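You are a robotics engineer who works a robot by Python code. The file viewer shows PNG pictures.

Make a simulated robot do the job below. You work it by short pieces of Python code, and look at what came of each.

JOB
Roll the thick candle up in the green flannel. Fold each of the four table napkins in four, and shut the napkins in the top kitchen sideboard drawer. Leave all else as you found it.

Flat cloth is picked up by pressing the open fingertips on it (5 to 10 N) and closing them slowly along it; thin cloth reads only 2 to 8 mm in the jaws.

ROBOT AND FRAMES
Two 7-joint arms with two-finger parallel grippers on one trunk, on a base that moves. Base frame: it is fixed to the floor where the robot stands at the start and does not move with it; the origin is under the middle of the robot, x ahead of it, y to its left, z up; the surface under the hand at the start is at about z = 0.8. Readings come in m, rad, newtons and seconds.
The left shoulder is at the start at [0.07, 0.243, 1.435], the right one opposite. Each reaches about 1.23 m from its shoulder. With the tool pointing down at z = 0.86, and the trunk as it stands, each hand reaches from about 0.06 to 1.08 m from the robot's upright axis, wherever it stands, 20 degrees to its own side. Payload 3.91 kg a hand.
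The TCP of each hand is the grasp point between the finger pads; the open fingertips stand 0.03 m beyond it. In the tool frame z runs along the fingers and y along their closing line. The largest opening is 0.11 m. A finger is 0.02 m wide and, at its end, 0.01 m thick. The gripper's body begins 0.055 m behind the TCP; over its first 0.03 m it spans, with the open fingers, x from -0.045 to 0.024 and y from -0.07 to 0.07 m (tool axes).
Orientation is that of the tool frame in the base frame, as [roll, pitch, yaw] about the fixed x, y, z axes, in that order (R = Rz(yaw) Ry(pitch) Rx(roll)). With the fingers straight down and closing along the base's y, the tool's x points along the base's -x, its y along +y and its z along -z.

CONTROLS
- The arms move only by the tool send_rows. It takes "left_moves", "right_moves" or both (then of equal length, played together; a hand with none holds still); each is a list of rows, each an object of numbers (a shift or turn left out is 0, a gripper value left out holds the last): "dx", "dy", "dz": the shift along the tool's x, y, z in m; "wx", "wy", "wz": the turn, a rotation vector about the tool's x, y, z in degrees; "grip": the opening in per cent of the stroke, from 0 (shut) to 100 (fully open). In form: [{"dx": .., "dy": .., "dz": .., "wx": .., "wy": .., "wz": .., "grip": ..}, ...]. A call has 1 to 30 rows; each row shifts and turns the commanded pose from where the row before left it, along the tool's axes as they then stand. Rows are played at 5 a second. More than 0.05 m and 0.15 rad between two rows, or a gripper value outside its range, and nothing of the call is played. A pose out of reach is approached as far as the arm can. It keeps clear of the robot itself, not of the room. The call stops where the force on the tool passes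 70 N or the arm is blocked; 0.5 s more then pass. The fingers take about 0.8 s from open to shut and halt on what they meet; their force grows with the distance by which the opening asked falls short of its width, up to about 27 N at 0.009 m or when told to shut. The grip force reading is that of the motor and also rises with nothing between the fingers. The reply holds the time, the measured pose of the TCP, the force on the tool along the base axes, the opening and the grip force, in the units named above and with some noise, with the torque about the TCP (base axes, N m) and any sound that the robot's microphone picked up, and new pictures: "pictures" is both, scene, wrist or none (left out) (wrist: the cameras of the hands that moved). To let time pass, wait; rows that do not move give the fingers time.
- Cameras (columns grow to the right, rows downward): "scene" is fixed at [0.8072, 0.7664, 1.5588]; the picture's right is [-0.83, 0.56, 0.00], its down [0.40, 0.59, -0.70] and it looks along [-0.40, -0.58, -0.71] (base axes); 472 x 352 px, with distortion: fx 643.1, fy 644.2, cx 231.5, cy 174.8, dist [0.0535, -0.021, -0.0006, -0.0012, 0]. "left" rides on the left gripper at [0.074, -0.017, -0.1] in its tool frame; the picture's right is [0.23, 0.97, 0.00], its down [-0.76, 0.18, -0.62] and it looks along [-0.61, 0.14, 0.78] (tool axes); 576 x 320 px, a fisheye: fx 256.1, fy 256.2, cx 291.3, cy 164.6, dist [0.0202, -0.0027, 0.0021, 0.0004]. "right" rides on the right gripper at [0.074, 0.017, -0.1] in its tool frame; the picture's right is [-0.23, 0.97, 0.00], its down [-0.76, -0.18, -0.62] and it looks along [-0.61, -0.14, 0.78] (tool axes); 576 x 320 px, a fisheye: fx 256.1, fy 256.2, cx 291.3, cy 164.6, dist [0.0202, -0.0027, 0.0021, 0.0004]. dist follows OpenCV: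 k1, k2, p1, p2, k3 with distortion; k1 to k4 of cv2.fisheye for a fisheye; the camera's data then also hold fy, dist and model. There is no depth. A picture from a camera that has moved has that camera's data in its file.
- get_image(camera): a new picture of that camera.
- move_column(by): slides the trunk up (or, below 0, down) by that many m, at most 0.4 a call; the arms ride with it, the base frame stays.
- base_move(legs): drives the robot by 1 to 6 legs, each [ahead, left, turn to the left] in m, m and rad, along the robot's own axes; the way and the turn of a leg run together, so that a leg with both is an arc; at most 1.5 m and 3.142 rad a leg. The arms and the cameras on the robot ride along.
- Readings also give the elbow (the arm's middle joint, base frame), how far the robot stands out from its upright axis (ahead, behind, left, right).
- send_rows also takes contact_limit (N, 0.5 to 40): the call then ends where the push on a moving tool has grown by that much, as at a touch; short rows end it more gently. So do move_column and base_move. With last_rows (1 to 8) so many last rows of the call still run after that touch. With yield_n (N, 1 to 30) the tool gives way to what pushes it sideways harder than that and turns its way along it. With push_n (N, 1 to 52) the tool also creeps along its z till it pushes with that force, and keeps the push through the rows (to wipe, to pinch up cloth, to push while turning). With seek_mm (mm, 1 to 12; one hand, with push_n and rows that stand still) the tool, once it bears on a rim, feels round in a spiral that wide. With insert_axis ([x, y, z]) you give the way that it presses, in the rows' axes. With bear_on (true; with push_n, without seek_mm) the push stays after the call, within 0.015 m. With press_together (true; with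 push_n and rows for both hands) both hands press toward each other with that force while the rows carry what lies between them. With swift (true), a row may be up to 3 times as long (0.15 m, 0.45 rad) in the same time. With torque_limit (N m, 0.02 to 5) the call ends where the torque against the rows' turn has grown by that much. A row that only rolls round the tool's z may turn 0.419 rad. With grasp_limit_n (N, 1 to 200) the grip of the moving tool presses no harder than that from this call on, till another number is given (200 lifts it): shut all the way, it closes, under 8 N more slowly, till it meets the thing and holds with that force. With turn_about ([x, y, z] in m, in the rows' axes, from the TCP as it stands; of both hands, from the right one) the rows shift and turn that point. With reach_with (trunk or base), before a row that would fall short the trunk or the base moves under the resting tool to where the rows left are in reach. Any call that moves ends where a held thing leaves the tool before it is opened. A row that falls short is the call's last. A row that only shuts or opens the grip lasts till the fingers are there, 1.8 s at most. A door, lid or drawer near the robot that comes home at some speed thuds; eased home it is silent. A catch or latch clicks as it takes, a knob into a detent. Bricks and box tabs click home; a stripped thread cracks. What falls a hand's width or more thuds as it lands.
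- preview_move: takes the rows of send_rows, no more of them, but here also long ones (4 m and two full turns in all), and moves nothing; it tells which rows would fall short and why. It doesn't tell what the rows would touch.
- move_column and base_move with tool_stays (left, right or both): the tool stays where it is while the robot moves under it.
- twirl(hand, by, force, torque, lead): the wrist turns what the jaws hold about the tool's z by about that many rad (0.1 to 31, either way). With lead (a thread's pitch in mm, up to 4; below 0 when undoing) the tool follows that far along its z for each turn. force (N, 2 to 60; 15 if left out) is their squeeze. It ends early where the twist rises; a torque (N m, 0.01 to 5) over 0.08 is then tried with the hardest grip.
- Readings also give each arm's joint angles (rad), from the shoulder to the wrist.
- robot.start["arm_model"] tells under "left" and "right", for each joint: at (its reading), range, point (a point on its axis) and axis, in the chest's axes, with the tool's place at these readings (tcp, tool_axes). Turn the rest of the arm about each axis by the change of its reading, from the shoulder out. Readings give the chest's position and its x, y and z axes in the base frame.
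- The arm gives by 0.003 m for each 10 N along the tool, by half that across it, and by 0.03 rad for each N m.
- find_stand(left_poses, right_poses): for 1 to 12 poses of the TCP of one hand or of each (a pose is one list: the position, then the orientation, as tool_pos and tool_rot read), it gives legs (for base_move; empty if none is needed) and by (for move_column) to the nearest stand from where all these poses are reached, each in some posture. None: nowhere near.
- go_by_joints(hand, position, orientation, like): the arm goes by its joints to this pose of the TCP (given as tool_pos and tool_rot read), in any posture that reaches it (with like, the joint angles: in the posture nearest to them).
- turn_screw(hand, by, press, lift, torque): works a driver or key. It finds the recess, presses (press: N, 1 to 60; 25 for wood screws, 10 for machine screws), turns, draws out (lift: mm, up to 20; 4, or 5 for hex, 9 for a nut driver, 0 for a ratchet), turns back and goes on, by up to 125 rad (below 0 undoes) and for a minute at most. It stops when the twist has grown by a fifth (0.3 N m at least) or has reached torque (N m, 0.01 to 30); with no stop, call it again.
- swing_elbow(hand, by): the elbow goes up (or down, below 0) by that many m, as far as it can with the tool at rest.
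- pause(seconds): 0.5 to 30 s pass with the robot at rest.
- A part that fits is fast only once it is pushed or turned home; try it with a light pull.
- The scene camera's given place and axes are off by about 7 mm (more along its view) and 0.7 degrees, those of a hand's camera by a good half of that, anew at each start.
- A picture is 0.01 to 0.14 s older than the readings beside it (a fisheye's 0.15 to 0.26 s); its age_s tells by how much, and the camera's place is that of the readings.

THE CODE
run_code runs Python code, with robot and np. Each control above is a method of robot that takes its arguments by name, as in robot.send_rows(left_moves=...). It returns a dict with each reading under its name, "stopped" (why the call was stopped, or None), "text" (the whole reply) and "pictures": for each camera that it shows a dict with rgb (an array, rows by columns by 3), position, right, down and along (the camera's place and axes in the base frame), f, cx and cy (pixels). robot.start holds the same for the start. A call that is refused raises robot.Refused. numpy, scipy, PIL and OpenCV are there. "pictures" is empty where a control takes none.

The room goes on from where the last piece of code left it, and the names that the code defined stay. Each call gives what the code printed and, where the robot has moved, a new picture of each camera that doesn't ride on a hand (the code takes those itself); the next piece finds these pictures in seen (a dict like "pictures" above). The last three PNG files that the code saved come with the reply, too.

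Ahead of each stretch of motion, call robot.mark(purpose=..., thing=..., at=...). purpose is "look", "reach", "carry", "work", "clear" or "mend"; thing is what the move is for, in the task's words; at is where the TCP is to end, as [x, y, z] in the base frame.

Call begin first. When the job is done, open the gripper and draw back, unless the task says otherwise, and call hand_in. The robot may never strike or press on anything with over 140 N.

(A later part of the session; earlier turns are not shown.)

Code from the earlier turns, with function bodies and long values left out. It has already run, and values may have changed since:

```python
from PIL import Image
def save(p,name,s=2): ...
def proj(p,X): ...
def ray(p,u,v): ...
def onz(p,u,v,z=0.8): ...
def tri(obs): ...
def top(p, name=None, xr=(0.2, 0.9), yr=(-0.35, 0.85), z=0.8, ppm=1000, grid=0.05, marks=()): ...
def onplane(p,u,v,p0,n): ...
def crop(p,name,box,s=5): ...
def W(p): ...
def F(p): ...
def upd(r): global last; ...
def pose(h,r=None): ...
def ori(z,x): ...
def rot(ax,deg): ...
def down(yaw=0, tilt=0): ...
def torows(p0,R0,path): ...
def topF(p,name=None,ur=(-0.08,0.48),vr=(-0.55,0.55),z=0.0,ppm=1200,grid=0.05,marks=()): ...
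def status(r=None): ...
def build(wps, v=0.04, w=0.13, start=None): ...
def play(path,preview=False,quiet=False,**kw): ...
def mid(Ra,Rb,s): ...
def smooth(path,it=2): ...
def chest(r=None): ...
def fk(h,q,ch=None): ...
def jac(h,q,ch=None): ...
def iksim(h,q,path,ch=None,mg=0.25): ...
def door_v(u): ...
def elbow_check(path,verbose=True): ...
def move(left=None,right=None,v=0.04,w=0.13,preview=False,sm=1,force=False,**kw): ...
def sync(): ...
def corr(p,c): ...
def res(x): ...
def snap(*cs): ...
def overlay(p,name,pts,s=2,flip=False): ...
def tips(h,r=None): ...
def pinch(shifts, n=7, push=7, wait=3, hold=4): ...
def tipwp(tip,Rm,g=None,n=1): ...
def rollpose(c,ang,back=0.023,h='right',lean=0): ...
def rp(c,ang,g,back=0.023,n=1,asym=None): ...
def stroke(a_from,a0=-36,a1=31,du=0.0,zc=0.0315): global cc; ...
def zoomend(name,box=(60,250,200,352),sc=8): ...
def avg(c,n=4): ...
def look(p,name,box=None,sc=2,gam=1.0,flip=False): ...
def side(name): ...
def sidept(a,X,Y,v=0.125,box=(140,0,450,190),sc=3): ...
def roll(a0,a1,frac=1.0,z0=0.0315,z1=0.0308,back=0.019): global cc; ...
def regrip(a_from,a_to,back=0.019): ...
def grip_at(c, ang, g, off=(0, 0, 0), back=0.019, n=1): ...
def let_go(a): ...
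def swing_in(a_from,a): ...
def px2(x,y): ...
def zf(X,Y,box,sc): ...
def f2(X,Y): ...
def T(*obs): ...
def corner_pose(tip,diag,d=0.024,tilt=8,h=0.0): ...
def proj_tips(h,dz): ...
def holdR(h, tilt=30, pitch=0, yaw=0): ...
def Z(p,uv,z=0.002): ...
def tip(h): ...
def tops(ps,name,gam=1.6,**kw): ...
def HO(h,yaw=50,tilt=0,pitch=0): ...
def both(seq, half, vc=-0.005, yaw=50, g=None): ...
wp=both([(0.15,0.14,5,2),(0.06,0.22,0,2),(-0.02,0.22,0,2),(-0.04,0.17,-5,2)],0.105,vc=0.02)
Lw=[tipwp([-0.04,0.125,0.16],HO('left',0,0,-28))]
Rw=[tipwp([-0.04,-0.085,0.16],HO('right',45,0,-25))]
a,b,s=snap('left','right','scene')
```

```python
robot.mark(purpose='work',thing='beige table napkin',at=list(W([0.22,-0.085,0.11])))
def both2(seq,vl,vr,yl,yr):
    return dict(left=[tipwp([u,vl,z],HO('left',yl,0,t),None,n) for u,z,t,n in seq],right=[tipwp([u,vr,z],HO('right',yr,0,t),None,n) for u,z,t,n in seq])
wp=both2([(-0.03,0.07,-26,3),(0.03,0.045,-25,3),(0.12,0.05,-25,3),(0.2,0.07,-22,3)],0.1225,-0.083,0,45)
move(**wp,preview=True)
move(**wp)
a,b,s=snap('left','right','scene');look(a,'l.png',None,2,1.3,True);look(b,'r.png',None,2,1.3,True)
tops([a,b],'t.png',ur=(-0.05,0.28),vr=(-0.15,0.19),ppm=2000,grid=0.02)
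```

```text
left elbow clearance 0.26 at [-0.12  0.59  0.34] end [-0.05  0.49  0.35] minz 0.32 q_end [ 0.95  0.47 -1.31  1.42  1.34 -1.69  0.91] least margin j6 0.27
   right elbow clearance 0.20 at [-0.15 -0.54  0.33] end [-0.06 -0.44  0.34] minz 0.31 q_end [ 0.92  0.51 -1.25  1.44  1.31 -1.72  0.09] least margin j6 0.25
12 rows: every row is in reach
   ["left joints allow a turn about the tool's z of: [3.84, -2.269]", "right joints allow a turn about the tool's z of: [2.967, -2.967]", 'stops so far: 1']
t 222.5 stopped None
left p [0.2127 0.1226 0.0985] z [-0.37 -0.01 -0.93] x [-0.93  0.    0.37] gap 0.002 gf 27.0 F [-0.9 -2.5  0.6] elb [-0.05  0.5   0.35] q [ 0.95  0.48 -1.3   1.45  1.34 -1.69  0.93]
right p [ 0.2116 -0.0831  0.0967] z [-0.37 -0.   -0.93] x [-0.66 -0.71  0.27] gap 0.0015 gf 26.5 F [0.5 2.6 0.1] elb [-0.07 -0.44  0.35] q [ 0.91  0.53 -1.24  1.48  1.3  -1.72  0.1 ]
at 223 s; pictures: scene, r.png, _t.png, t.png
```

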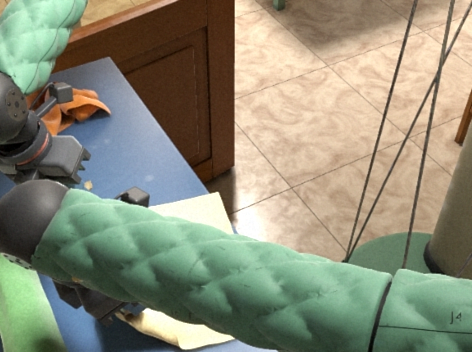

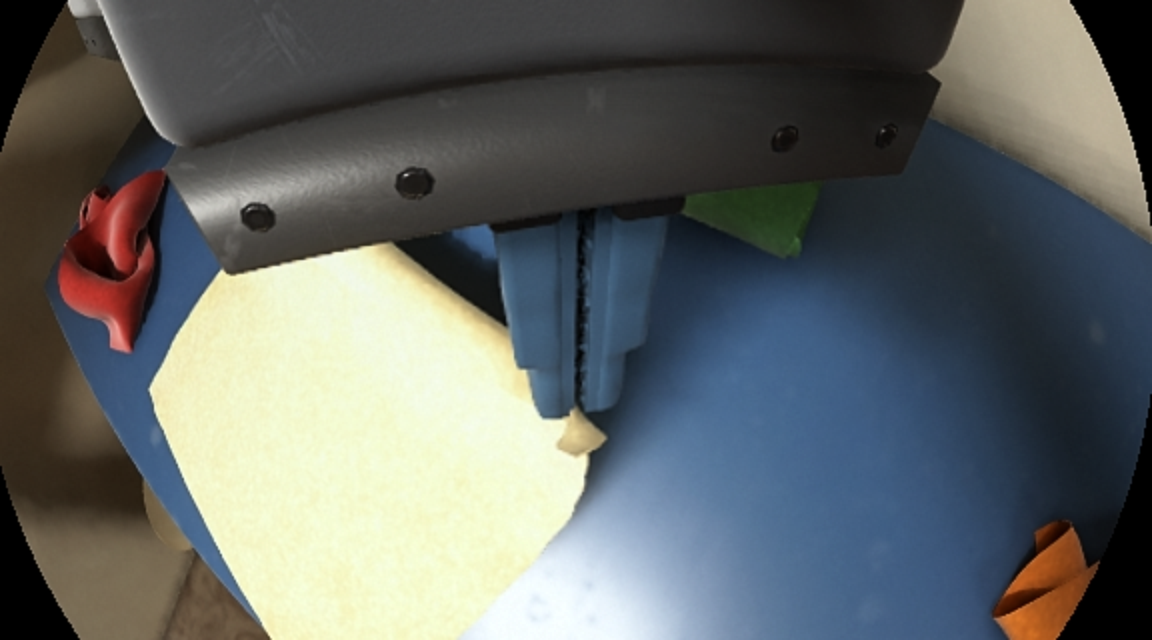

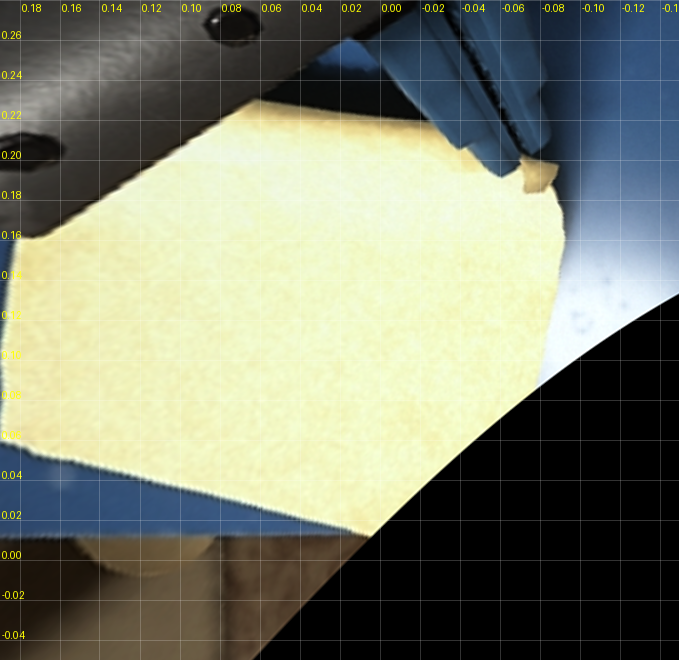

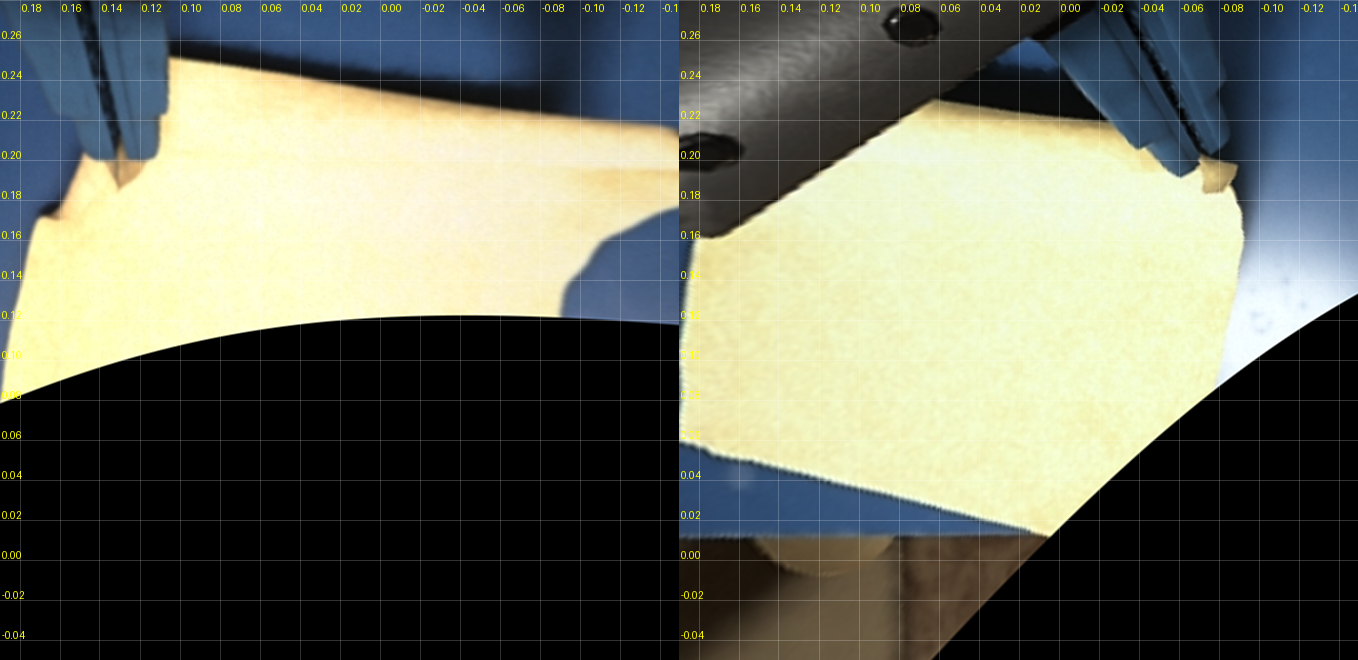

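```python
move(left=[tipwp([0.222,0.1205,0.07],HO('left',0,0,-18),None,3)],right=[tipwp([0.24,-0.083,0.065],HO('right',45,0,-18),None,3)])
a,b,s=snap('left','right','scene')
def tops(ps,name,gam=1.6,**kw):
    ims=[]
    for i,p in enumerate(ps):
        q=dict(p);q['rgb']=(255*(p['rgb']/255)**gam).astype(np.uint8);topF(q,'/tmp/_t.bmp',**kw);ims.append(np.array(Image.open('/tmp/_t.bmp')))
    Image.fromarray(np.hstack(ims)).save(name)
tops([s,b],'t.png',ur=(-0.03,0.28),vr=(-0.13,0.23),ppm=2000,grid=0.02,z=0.001);look(a,'l.png',None,2,1.6,True)
```

```text
["left joints allow a turn about the tool's z of: [3.84, -2.094]", "right joints allow a turn about the tool's z of: [3.142, -2.967]", 'stops so far: 1']
t 224.3 stopped None
left p [0.2301 0.1205 0.0984] z [-0.31  0.01 -0.95] x [-0.95 -0.    0.31] gap 0.002 gf 27.1 F [-0.4 -1.3  0.1] elb [-0.05  0.5   0.36] q [ 0.96  0.47 -1.31  1.44  1.28 -1.66  0.92]
right p [ 0.2473 -0.0829  0.0944] z [-0.31 -0.   -0.95] x [-0.67 -0.71  0.22] gap 0.0015 gf 26.5 F [-0.   1.2 -0.1] elb [-0.06 -0.43  0.36] q [ 0.94  0.51 -1.26  1.41  1.26 -1.67  0.06]
at 224 s; pictures: scene, t.png, l.png
```

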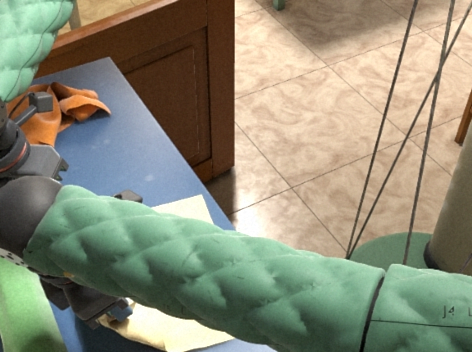

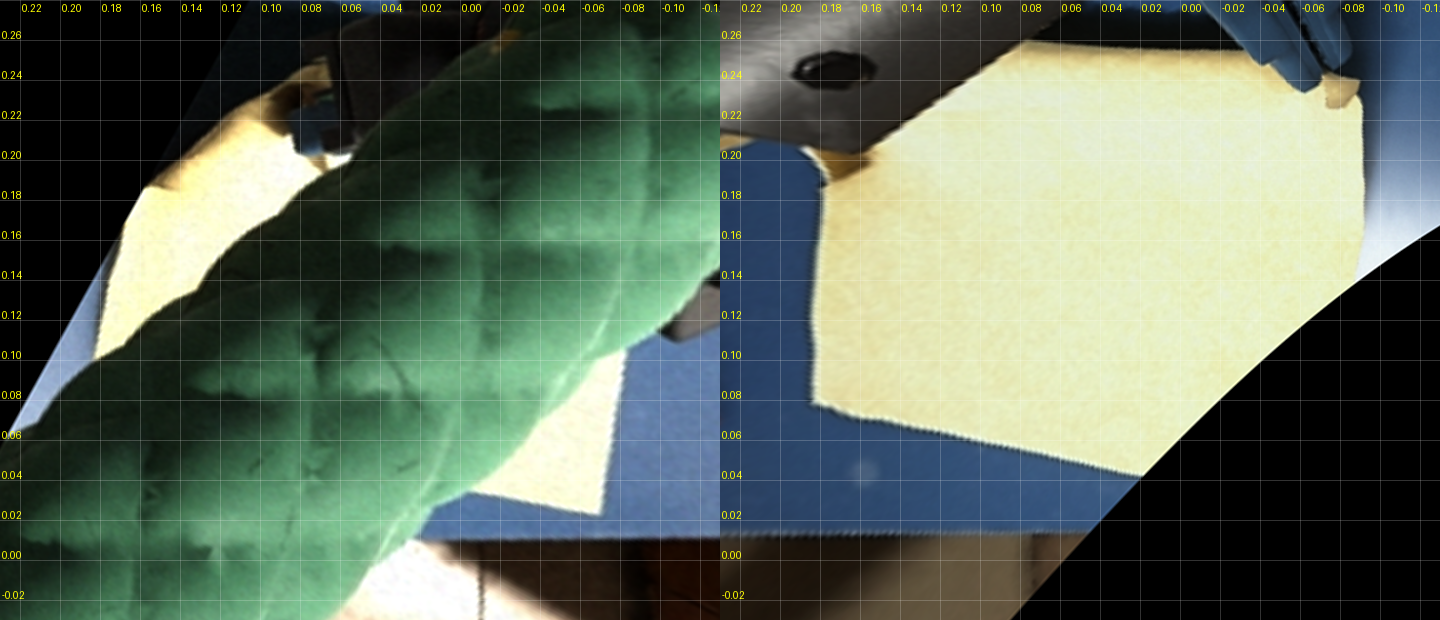

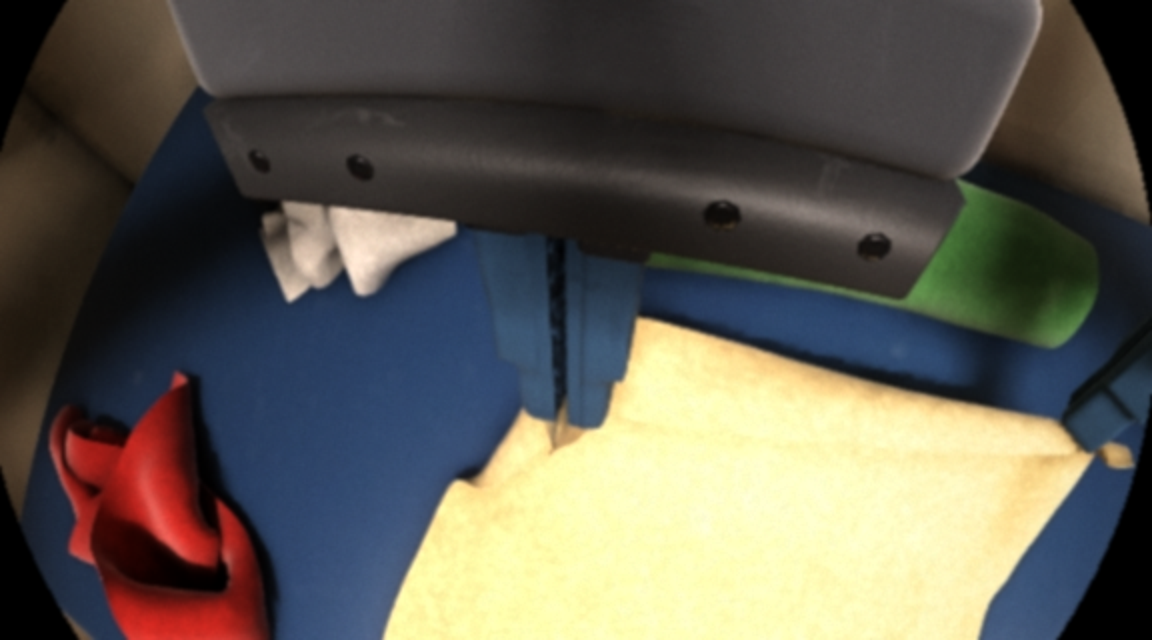

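```python
def foldframe(BL,BR):
    BL=np.array([BL[0],BL[1],0.]);BR=np.array([BR[0],BR[1],0.]);ev=BL-BR;Ln=np.linalg.norm(ev);ev/=Ln;eu=np.cross(ev,[0,0,1.])
    return BL,BR,eu,ev,Ln,np.degrees(np.arctan2(eu[1],eu[0]))
BL,BR,eu,ev,Ln,sk=foldframe((0.078,0.185),(0.023,-0.070));print(eu,Ln,sk)
arc=[(0.15,0.092,-12,.35),(0.10,0.088,-6,.8),(0.055,0.058,0,1),(0.028,0.028,3,1),(0.021,0.012,4,1)]
Lw=[];Rw=[]
for s_,z,t,f in arc:
    pl_=BL+s_*eu-0.0235*ev;pr_=BR+(s_+0.001)*eu+0.0335*ev
    if f<1:
        pl_=f*pl_+(1-f)*(tip('left')*[1,1,0]+[s_-0.19,0,0]);pr_=f*pr_+(1-f)*(tip('right')*[1,1,0]+[s_-0.19,0,0])
    Lw.append(tipwp(pl_+[0,0,z],rot([0,0,1],sk*f)@HO('left',8*f,0,t),None,2));Rw.append(tipwp(pr_+[0,0,z],rot([0,0,1],sk*f)@HO('right',45+8*f,0,t),None,2))
    print(pl_,pr_,np.linalg.norm(pl_-pr_))
robot.mark(purpose='work',thing='beige table napkin',at=list(W(Rw[-1][0])))
move(left=Lw,right=Rw)
a,b,s=snap('left','right','scene');look(a,'l.png',None,2,1.6,True);look(b,'r.png',None,2,1.6,True);look(s,'s.png',None,2,1.6)
```

```text
[ 0.9775 -0.2108  0.    ] 0.26086394921491163 -12.171458208587472
[0.1945 0.1241 0.    ] [ 0.1909 -0.0781  0.    ] 0.20221496983232445
[0.1628 0.1369 0.    ] [ 0.1326 -0.0634  0.    ] 0.2025830680451117
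[0.1268 0.1504 0.    ] [ 0.0848 -0.0491  0.    ] 0.20386640181623863
[0.1004 0.1561 0.    ] [ 0.0584 -0.0434  0.    ] 0.20386640181623863
[0.0936 0.1576 0.    ] [ 0.0516 -0.0419  0.    ] 0.20386640181623863
   ["left joints allow a turn about the tool's z of: [4.363, -3.142]", "right joints allow a turn about the tool's z of: [3.491, -4.189]", 'stops so far: 1']
t 227.3 stopped None
left p [0.0911 0.1588 0.0423] z [ 0.07 -0.01 -1.  ] x [-0.94  0.34 -0.07] gap 0.002 gf 26.9 F [-0.6 -1.   0.2] elb [-0.14  0.61  0.34] q [ 0.83  0.7  -1.45  1.88  0.86 -1.36  0.86]
right p [ 0.0498 -0.0412  0.0415] z [ 0.07 -0.01 -1.  ] x [-0.75 -0.66 -0.05] gap 0.0015 gf 26.4 F [0.1 1.8 0.4] elb [-0.15 -0.5   0.3 ] q [ 0.73  0.65 -1.38  1.94  0.76 -1.48  0.55]
at 228 s; pictures: scene, l.png, r.png, s.png
```

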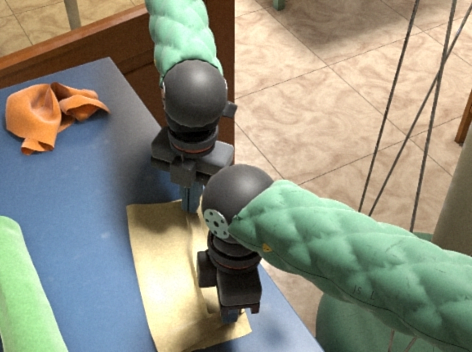

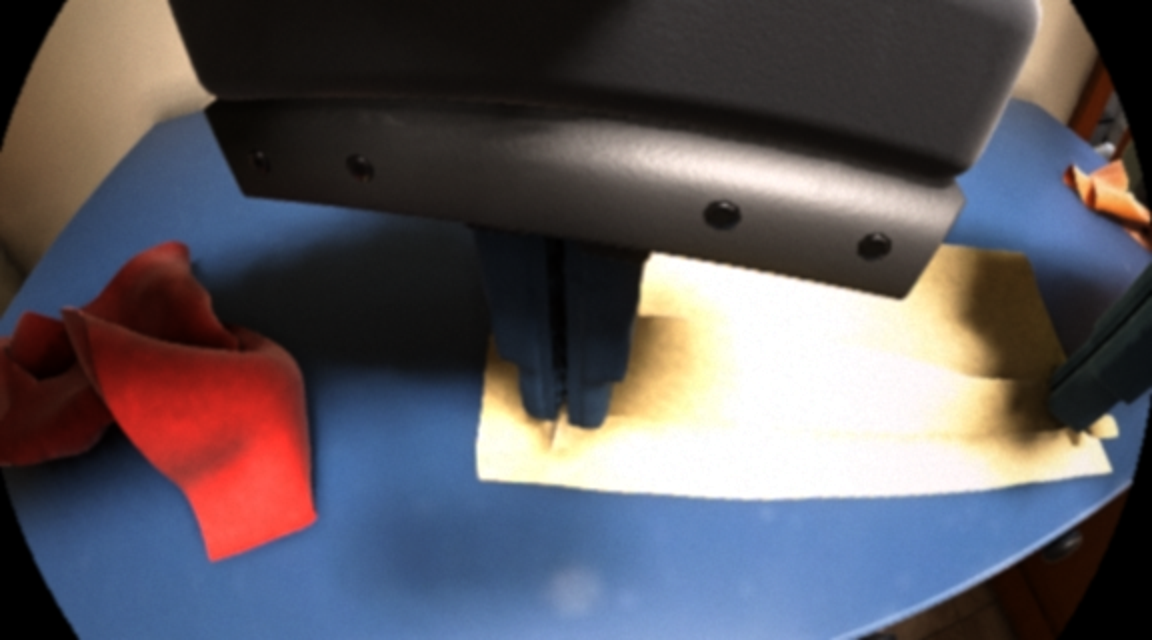

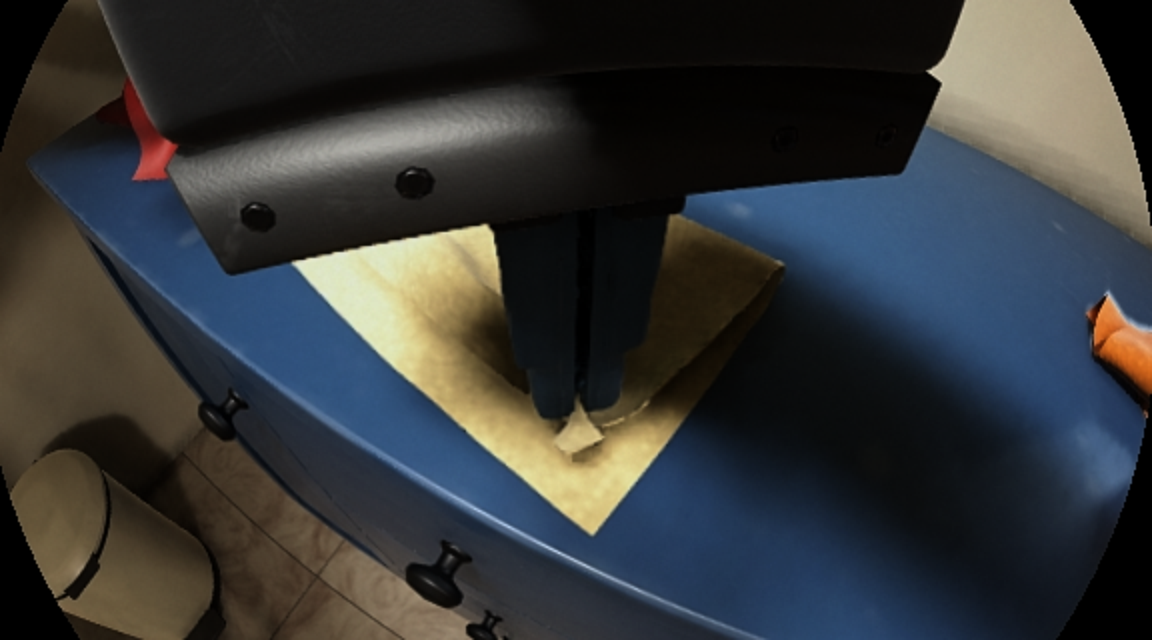

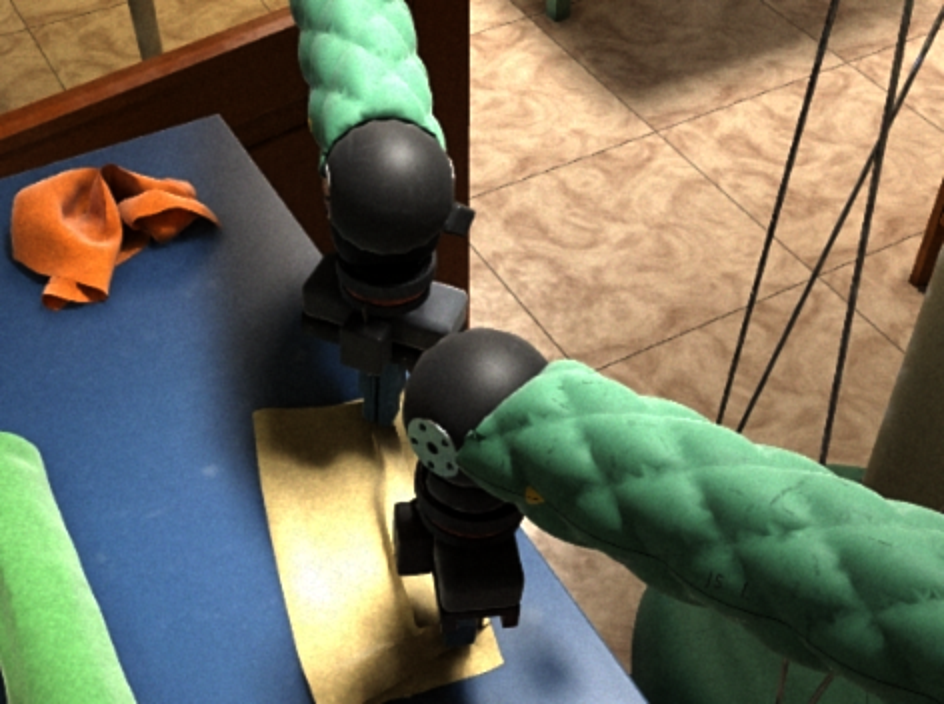

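```python
Rl,Rr=pose('left')[1],pose('right')[1];tl=tip('left')-0.008*eu;tr=tip('right')-0.008*eu
tl[2]=tr[2]=0.005
move(left=[tipwp(tl,Rl,None,2),tipwp(tl+0.008*ev,Rl,0.022,2),tipwp(tl+0.011*ev,Rl,0.03,2)],right=[tipwp(tr,Rr,None,2),tipwp(tr-0.008*ev,Rr,0.028,2),tipwp(tr-0.012*ev-0.003*eu,Rr,0.036,2)],sm=0,quiet=True)
robot.mark(purpose='clear',thing='beige table napkin',at=list(W([0.02,-0.07,0.15])))
move(left=[tipwp(tl+0.014*ev+[0,0,0.04],Rl,None,2),([0.06,0.24,0.16],down(-25,10),0.06)],right=[tipwp(tr-0.015*ev+[0,0,0.04],Rr,None,2),([0.03,-0.04,0.15],down(15,10),0.06)])
a,b,s=snap('left','right','scene');tops([s,b],'t.png',ur=(-0.03,0.28),vr=(-0.13,0.23),ppm=2000,grid=0.02,z=0.003);look(b,'r.png',None,2,1.6,True);look(a,'l.png',None,2,1.2,True)
```

```text
["left joints allow a turn about the tool's z of: [4.363, -3.142]", "right joints allow a turn about the tool's z of: [3.491, -4.189]", 'stops so far: 1']
   ["left joints allow a turn about the tool's z of: [4.189, -3.491]", "right joints allow a turn about the tool's z of: [2.967, -4.712]", 'stops so far: 1']
t 231.6 stopped None
left p [0.0608 0.2403 0.1595] z [ 0.16 -0.07 -0.98] x [-0.89  0.42 -0.18] gap 0.0594 gf 0.1 F [-0.1  0.1  0.2] elb [-0.19  0.7   0.42] q [ 0.88  0.95 -1.38  2.15  0.9  -1.35  0.77]
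right p [ 0.0303 -0.0396  0.1504] z [ 0.17  0.05 -0.99] x [-0.95 -0.26 -0.17] gap 0.0596 gf 0.0 F [-0.2  0.1  0.1] elb [-0.17 -0.52  0.3 ] q [ 0.69  0.7  -1.22  2.16  0.73 -1.6   1.02]
at 232 s; pictures: scene, t.png, r.png, l.png
```

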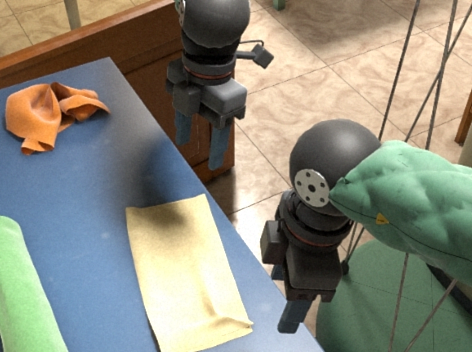

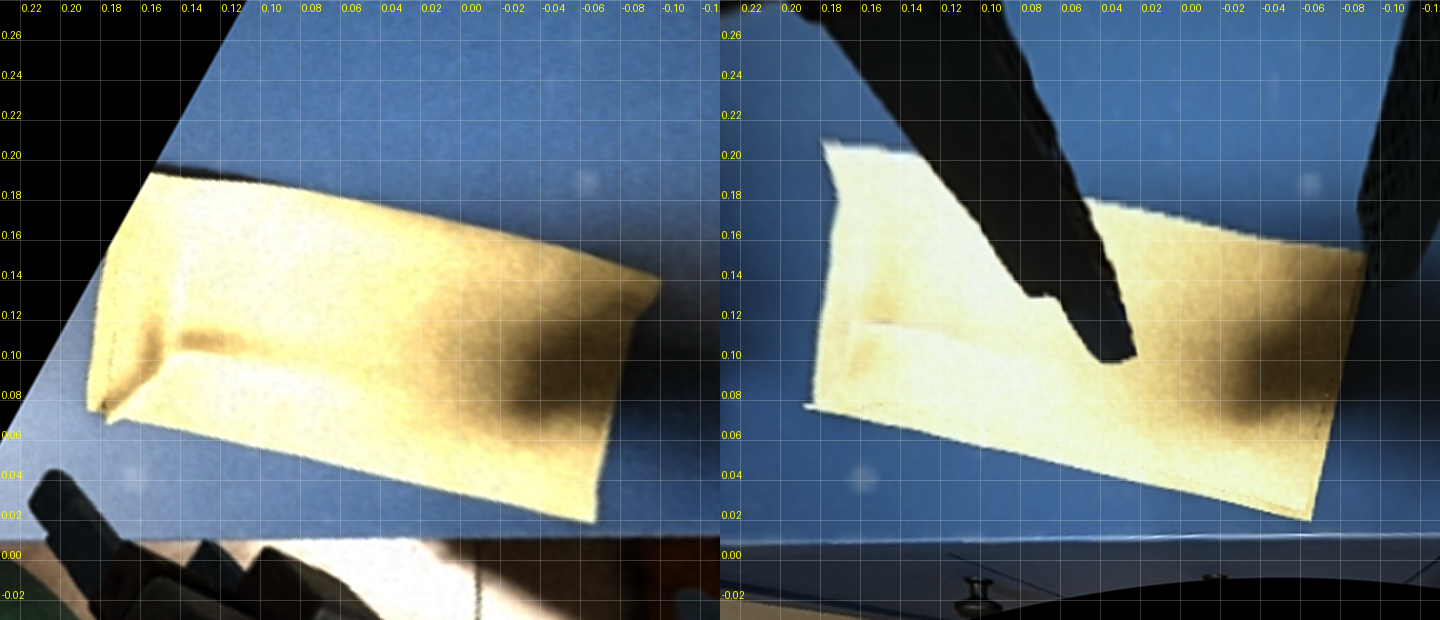

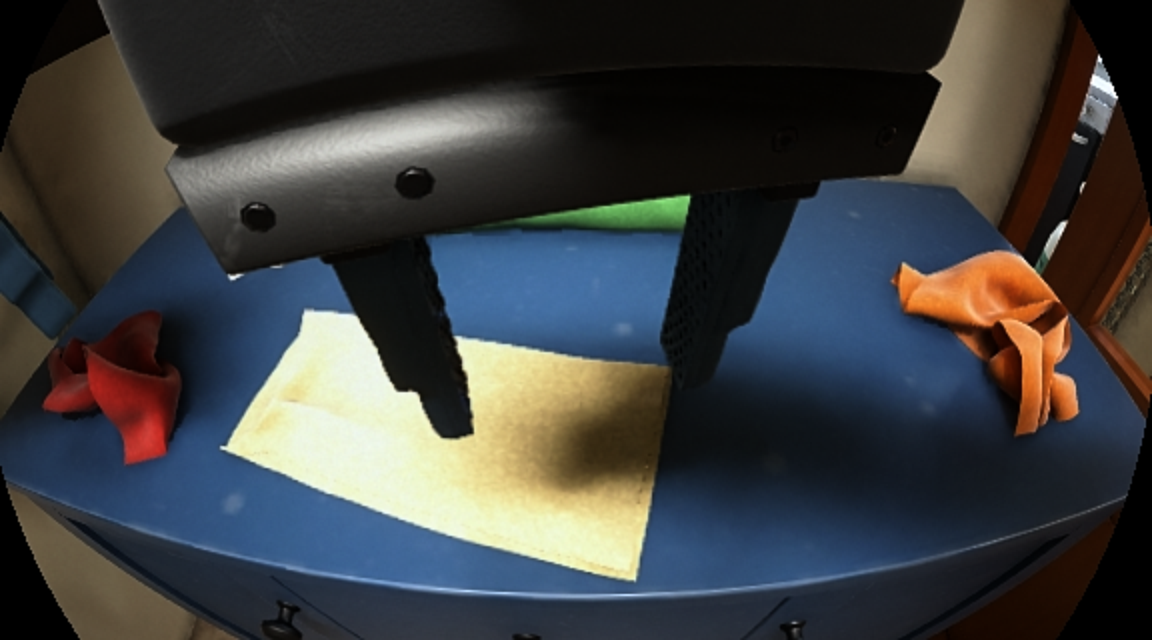

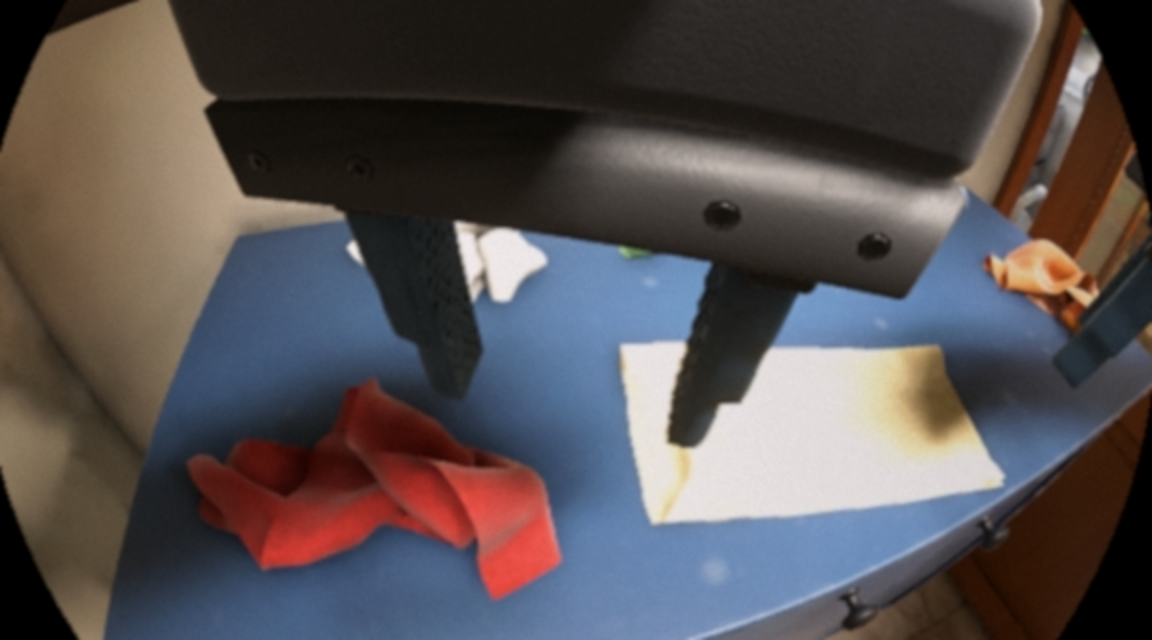

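```python
BL,BR,eu,ev,Ln,sk=foldframe((0.077,0.186),(0.020,-0.066))
ctr=(BL+BR)/2+0.060*eu;print(ctr,Ln,sk)
Rm_=down(sk)
robot.mark(purpose='reach',thing='beige table napkin',at=list(W(ctr+[0,0,0.032])))
move(right=[tipwp(ctr+[-0.01,-0.01,0.06],Rm_,0.044),tipwp(ctr+[0,0,0.007],Rm_,0.044,3)],quiet=True)
pinch({'right':[0,0,0]},n=7,wait=4,hold=3,push=8)
a,b,s=snap('left','right','scene');look(b,'r.png',None,2,1.6,True);look(a,'l.png',None,2,1.6,True)
```

```text
[0.107  0.0468 0.    ] 0.2583660194375414 -12.745289473132853
   ["right joints allow a turn about the tool's z of: [2.269, -4.712]", 'stops so far: 1']
t 238.6 stopped None
left p [0.0597 0.2413 0.1599] z [ 0.16 -0.07 -0.98] x [-0.89  0.42 -0.18] gap 0.0594 gf 0.0 F [-0.2 -0.1  0.3] elb [-0.19  0.7   0.42] q [ 0.89  0.95 -1.39  2.15  0.9  -1.34  0.78]
right p [0.1072 0.0463 0.0316] z [ 0. -0. -1.] x [-0.98  0.22 -0.  ] gap 0.0101 gf 22.8 F [-0.6  1.8  7.8] elb [-0.15 -0.39  0.23] q [ 0.63  0.42 -1.16  1.72  0.73 -1.61  1.33]
['stops so far: 1']
at 239 s; pictures: scene, r.png, l.png
```

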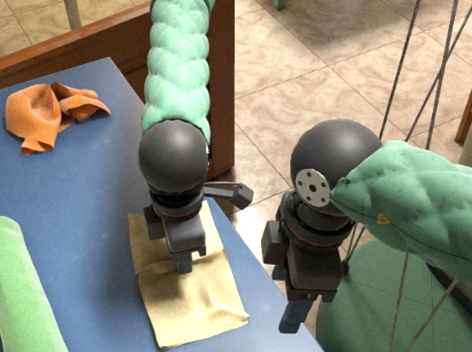

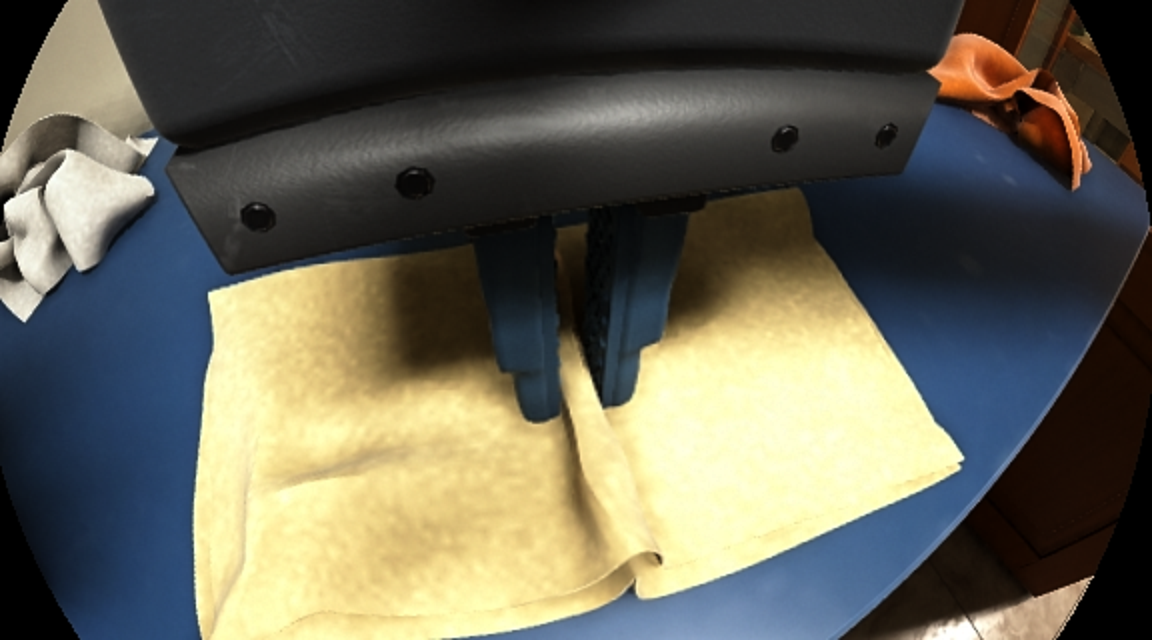

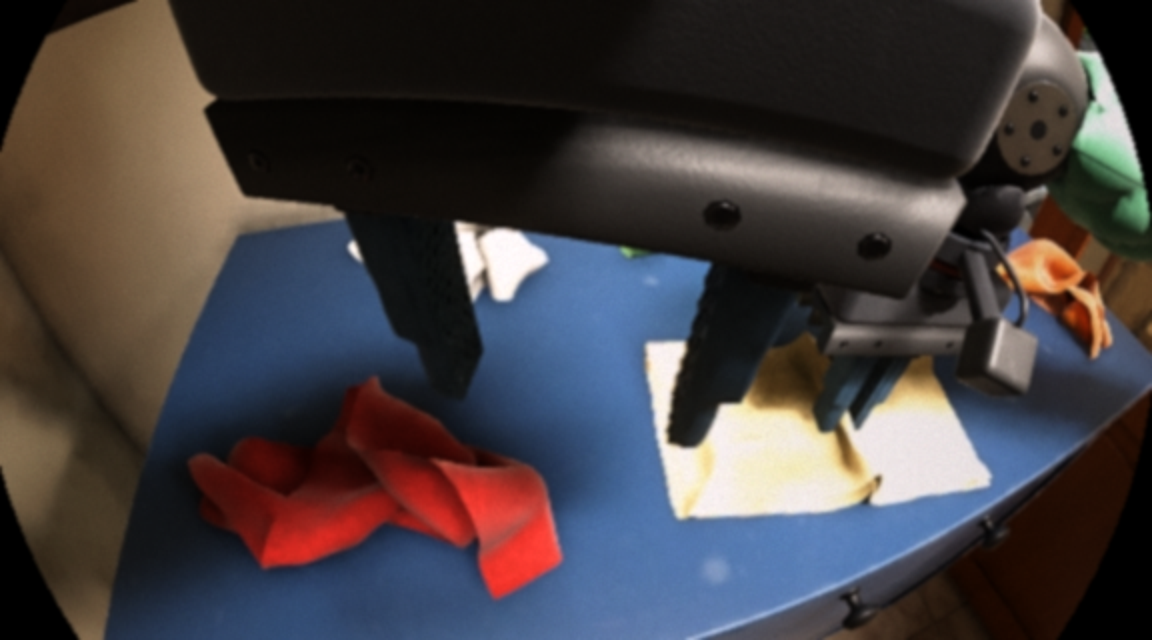

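```python
robot.mark(purpose='work',thing='beige table napkin',at=list(W([0.345,-0.33,0.04])))
move(right=[tipwp(ctr+[0,0,0.06],Rm_,None,3),tipwp(ctr+[0.01,-0.02,0.14],down(-8),None,3),tipwp([0.17,-0.05,0.19],down(0),None,2)])
a,b,s=snap('left','right','scene');look(b,'r.png',None,2,1.3,True);look(a,'l.png',(60,20,330,220),4,1.3,True);look(s,'s.png',None,2,1.3)
```

```text
off right [-0.0001  0.0009 -0.0031] 0.004
   ["right joints allow a turn about the tool's z of: [2.094, -4.189]", 'stops so far: 1']
t 241.1 stopped None
left p [0.0598 0.2416 0.16  ] z [ 0.16 -0.07 -0.98] x [-0.89  0.42 -0.18] gap 0.0594 gf 0.0 F [-0.5 -0.1  0.4] elb [-0.19  0.7   0.42] q [ 0.89  0.95 -1.39  2.16  0.9  -1.34  0.78]
right p [ 0.1699 -0.0491  0.2169] z [-0. -0. -1.] x [-1.  0.  0.] gap 0.0099 gf 21.9 F [0.1 0.3 0.3] elb [-0.1  -0.47  0.32] q [ 0.81  0.57 -1.04  1.88  0.98 -1.79  1.07]
at 242 s; pictures: scene, r.png, l.png, s.png
```

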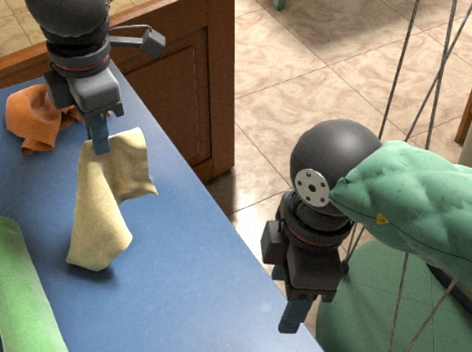

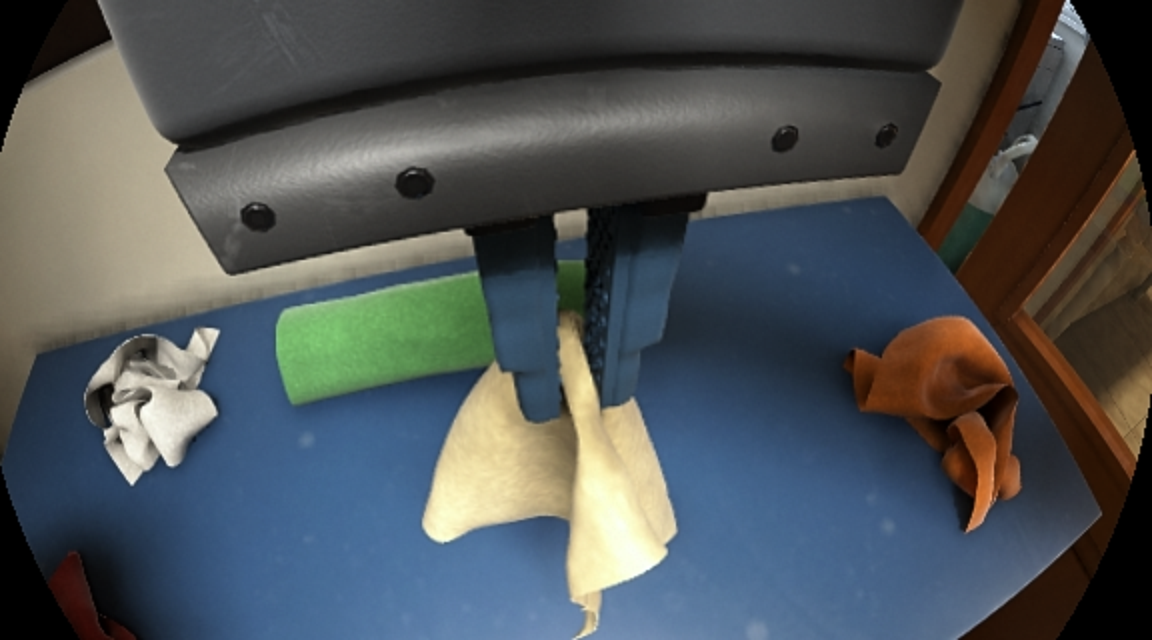

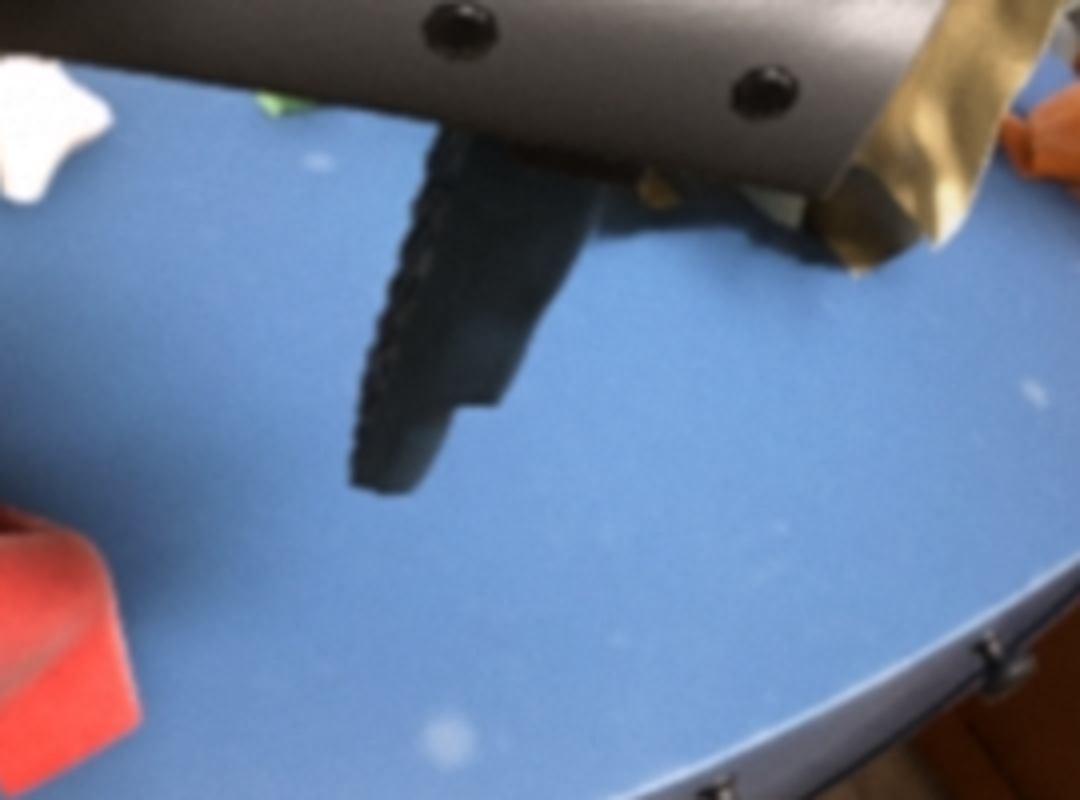

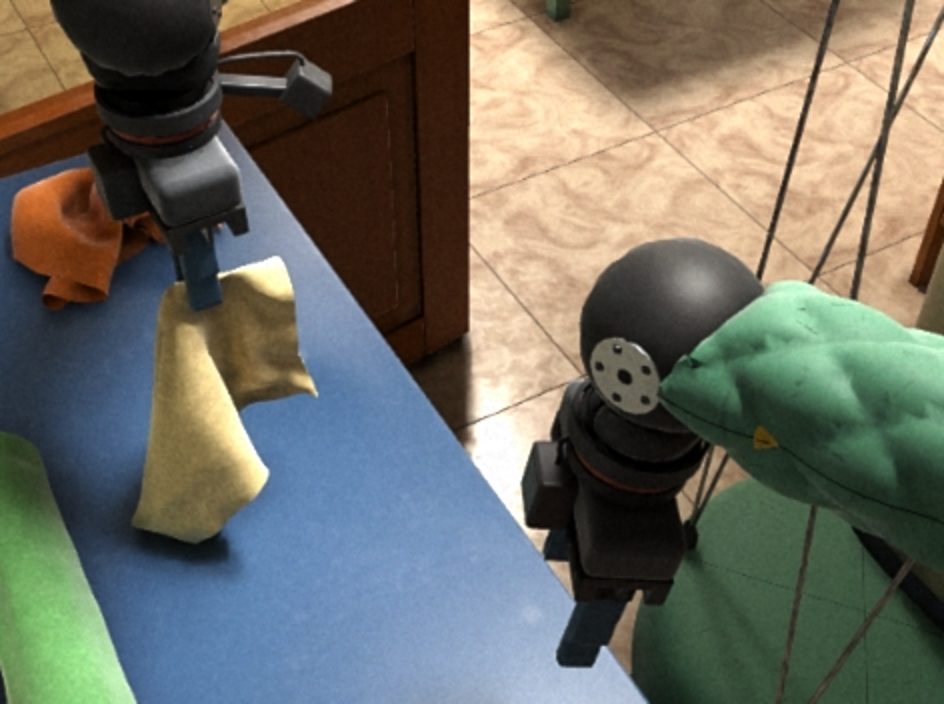

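```python
s,b,a=avg('scene'),avg('right'),avg('left')
look(s,'s.png',(50,110,190,285),6,1.0)
def Rz_(X,Y,box,sc): return (box[0]+(X+.5)/sc-.5,box[1]+(Y+.5)/sc-.5)
M1=T((s,px2(278,258)),(b,f2(667,552)))
T((s,px2(278,258)),(b,f2(570,598)))
T((s,px2(317,394)),(b,f2(576,638)))
T((s,px2(317,394)),(a,zf(935,245,(60,20,330,220),4)))
T((s,px2(268,475)),(b,f2(432,535)))
T((s,px2(133,525)),(b,f2(497,362)))
look(a,'l.png',None,2,1.0,True)
```

```text
[ 0.1153 -0.0615  0.1871] [[np.float64(-2.8), np.float64(-0.6)], [np.float64(1.9), np.float64(-7.2)]]
[ 0.115  -0.0381  0.2039] [[np.float64(2.9), np.float64(0.1)], [np.float64(-1.5), np.float64(8.4)]]
[ 0.1065 -0.0393  0.0676] [[np.float64(-1.2), np.float64(0.1)], [np.float64(0.3), np.float64(-1.8)]]
[ 0.1078 -0.0299  0.078 ] [[np.float64(0.0), np.float64(-0.3)], [np.float64(0.3), np.float64(-0.1)]]
[0.1679 0.0175 0.0728] [[np.float64(-1.4), np.float64(-0.1)], [np.float64(0.5), np.float64(-1.8)]]
[ 0.2673 -0.0221  0.0453] [[np.float64(-9.7), np.float64(-4.5)], [np.float64(5.1), np.float64(-10.4)]]
at 243 s; pictures: s.png, l.png
```

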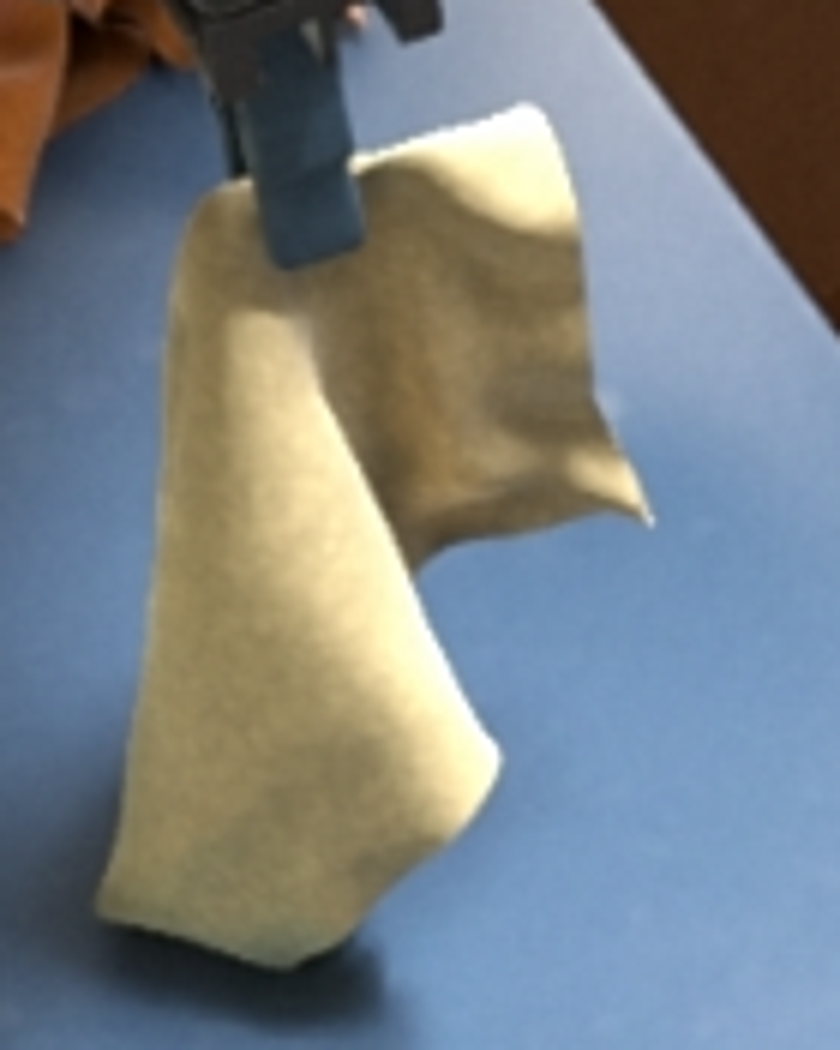

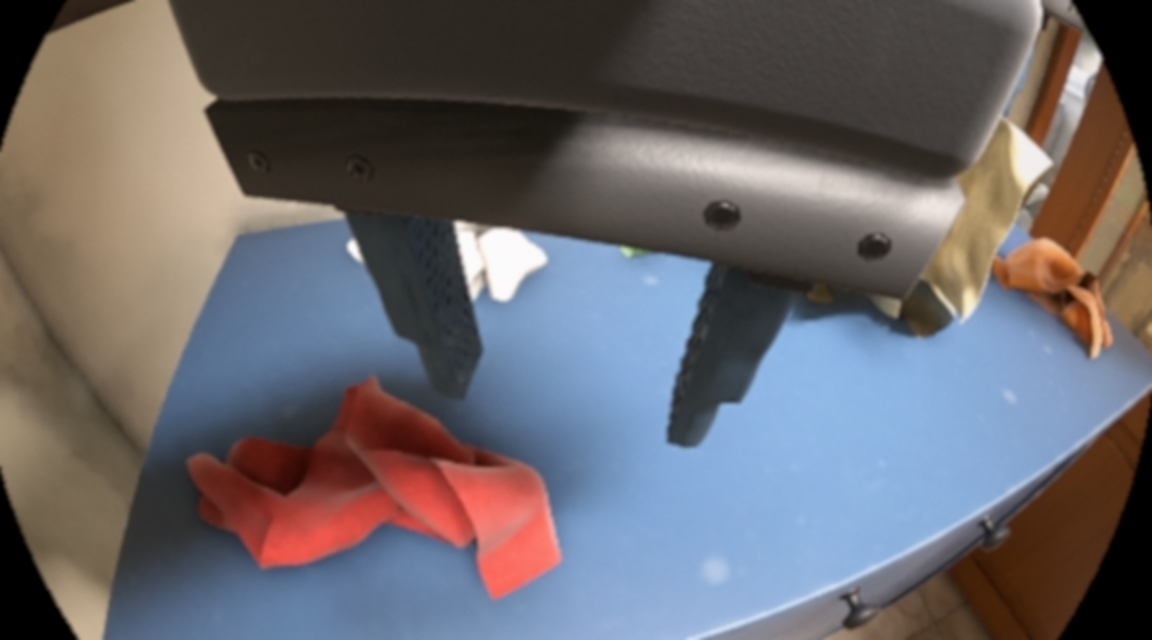

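```python
robot.mark(purpose='mend',thing='beige table napkin',at=list(W([0.1,-0.042,0.135])))
RG=down(-5,85)
Lw=[([0.01,0.1,0.155],down(-15,55),0.09),([0.02,-0.035,0.14],RG,0.10)]
move(left=Lw,preview=True)
move(left=Lw)
a,s,b=avg('left'),avg('scene'),avg('right');look(a,'l.png',None,2,1.0,True);look(a,'a.png',(170,0,420,200),4,1.0,True);look(b,'r.png',None,2,1.0,True)
```

```text
left elbow clearance 0.15 at [-0.19  0.7   0.41] end [-0.23  0.48  0.18] minz 0.18 q_end [ 0.46  0.44 -1.48  1.98 -0.98 -1.4   1.54] least margin j4 0.24
12 rows: every row is in reach
   ["left joints allow a turn about the tool's z of: [5.411, -1.92]", 'stops so far: 1']
t 246.1 stopped None
left p [ 0.0205 -0.0363  0.1402] z [ 0.99 -0.08 -0.09] x [-0.09  0.01 -1.  ] gap 0.0986 gf 0.0 F [1.  0.7 1.1] elb [-0.23  0.48  0.18] q [ 0.46  0.44 -1.49  1.99 -0.99 -1.41  1.54]
right p [ 0.1701 -0.0521  0.2169] z [-0. -0. -1.] x [-1.  0.  0.] gap 0.0099 gf 22.3 F [-0.4  0.1 -0.2] elb [-0.1  -0.47  0.32] q [ 0.81  0.57 -1.04  1.88  0.98 -1.79  1.07]
at 246 s; pictures: scene, l.png, a.png, r.png
```

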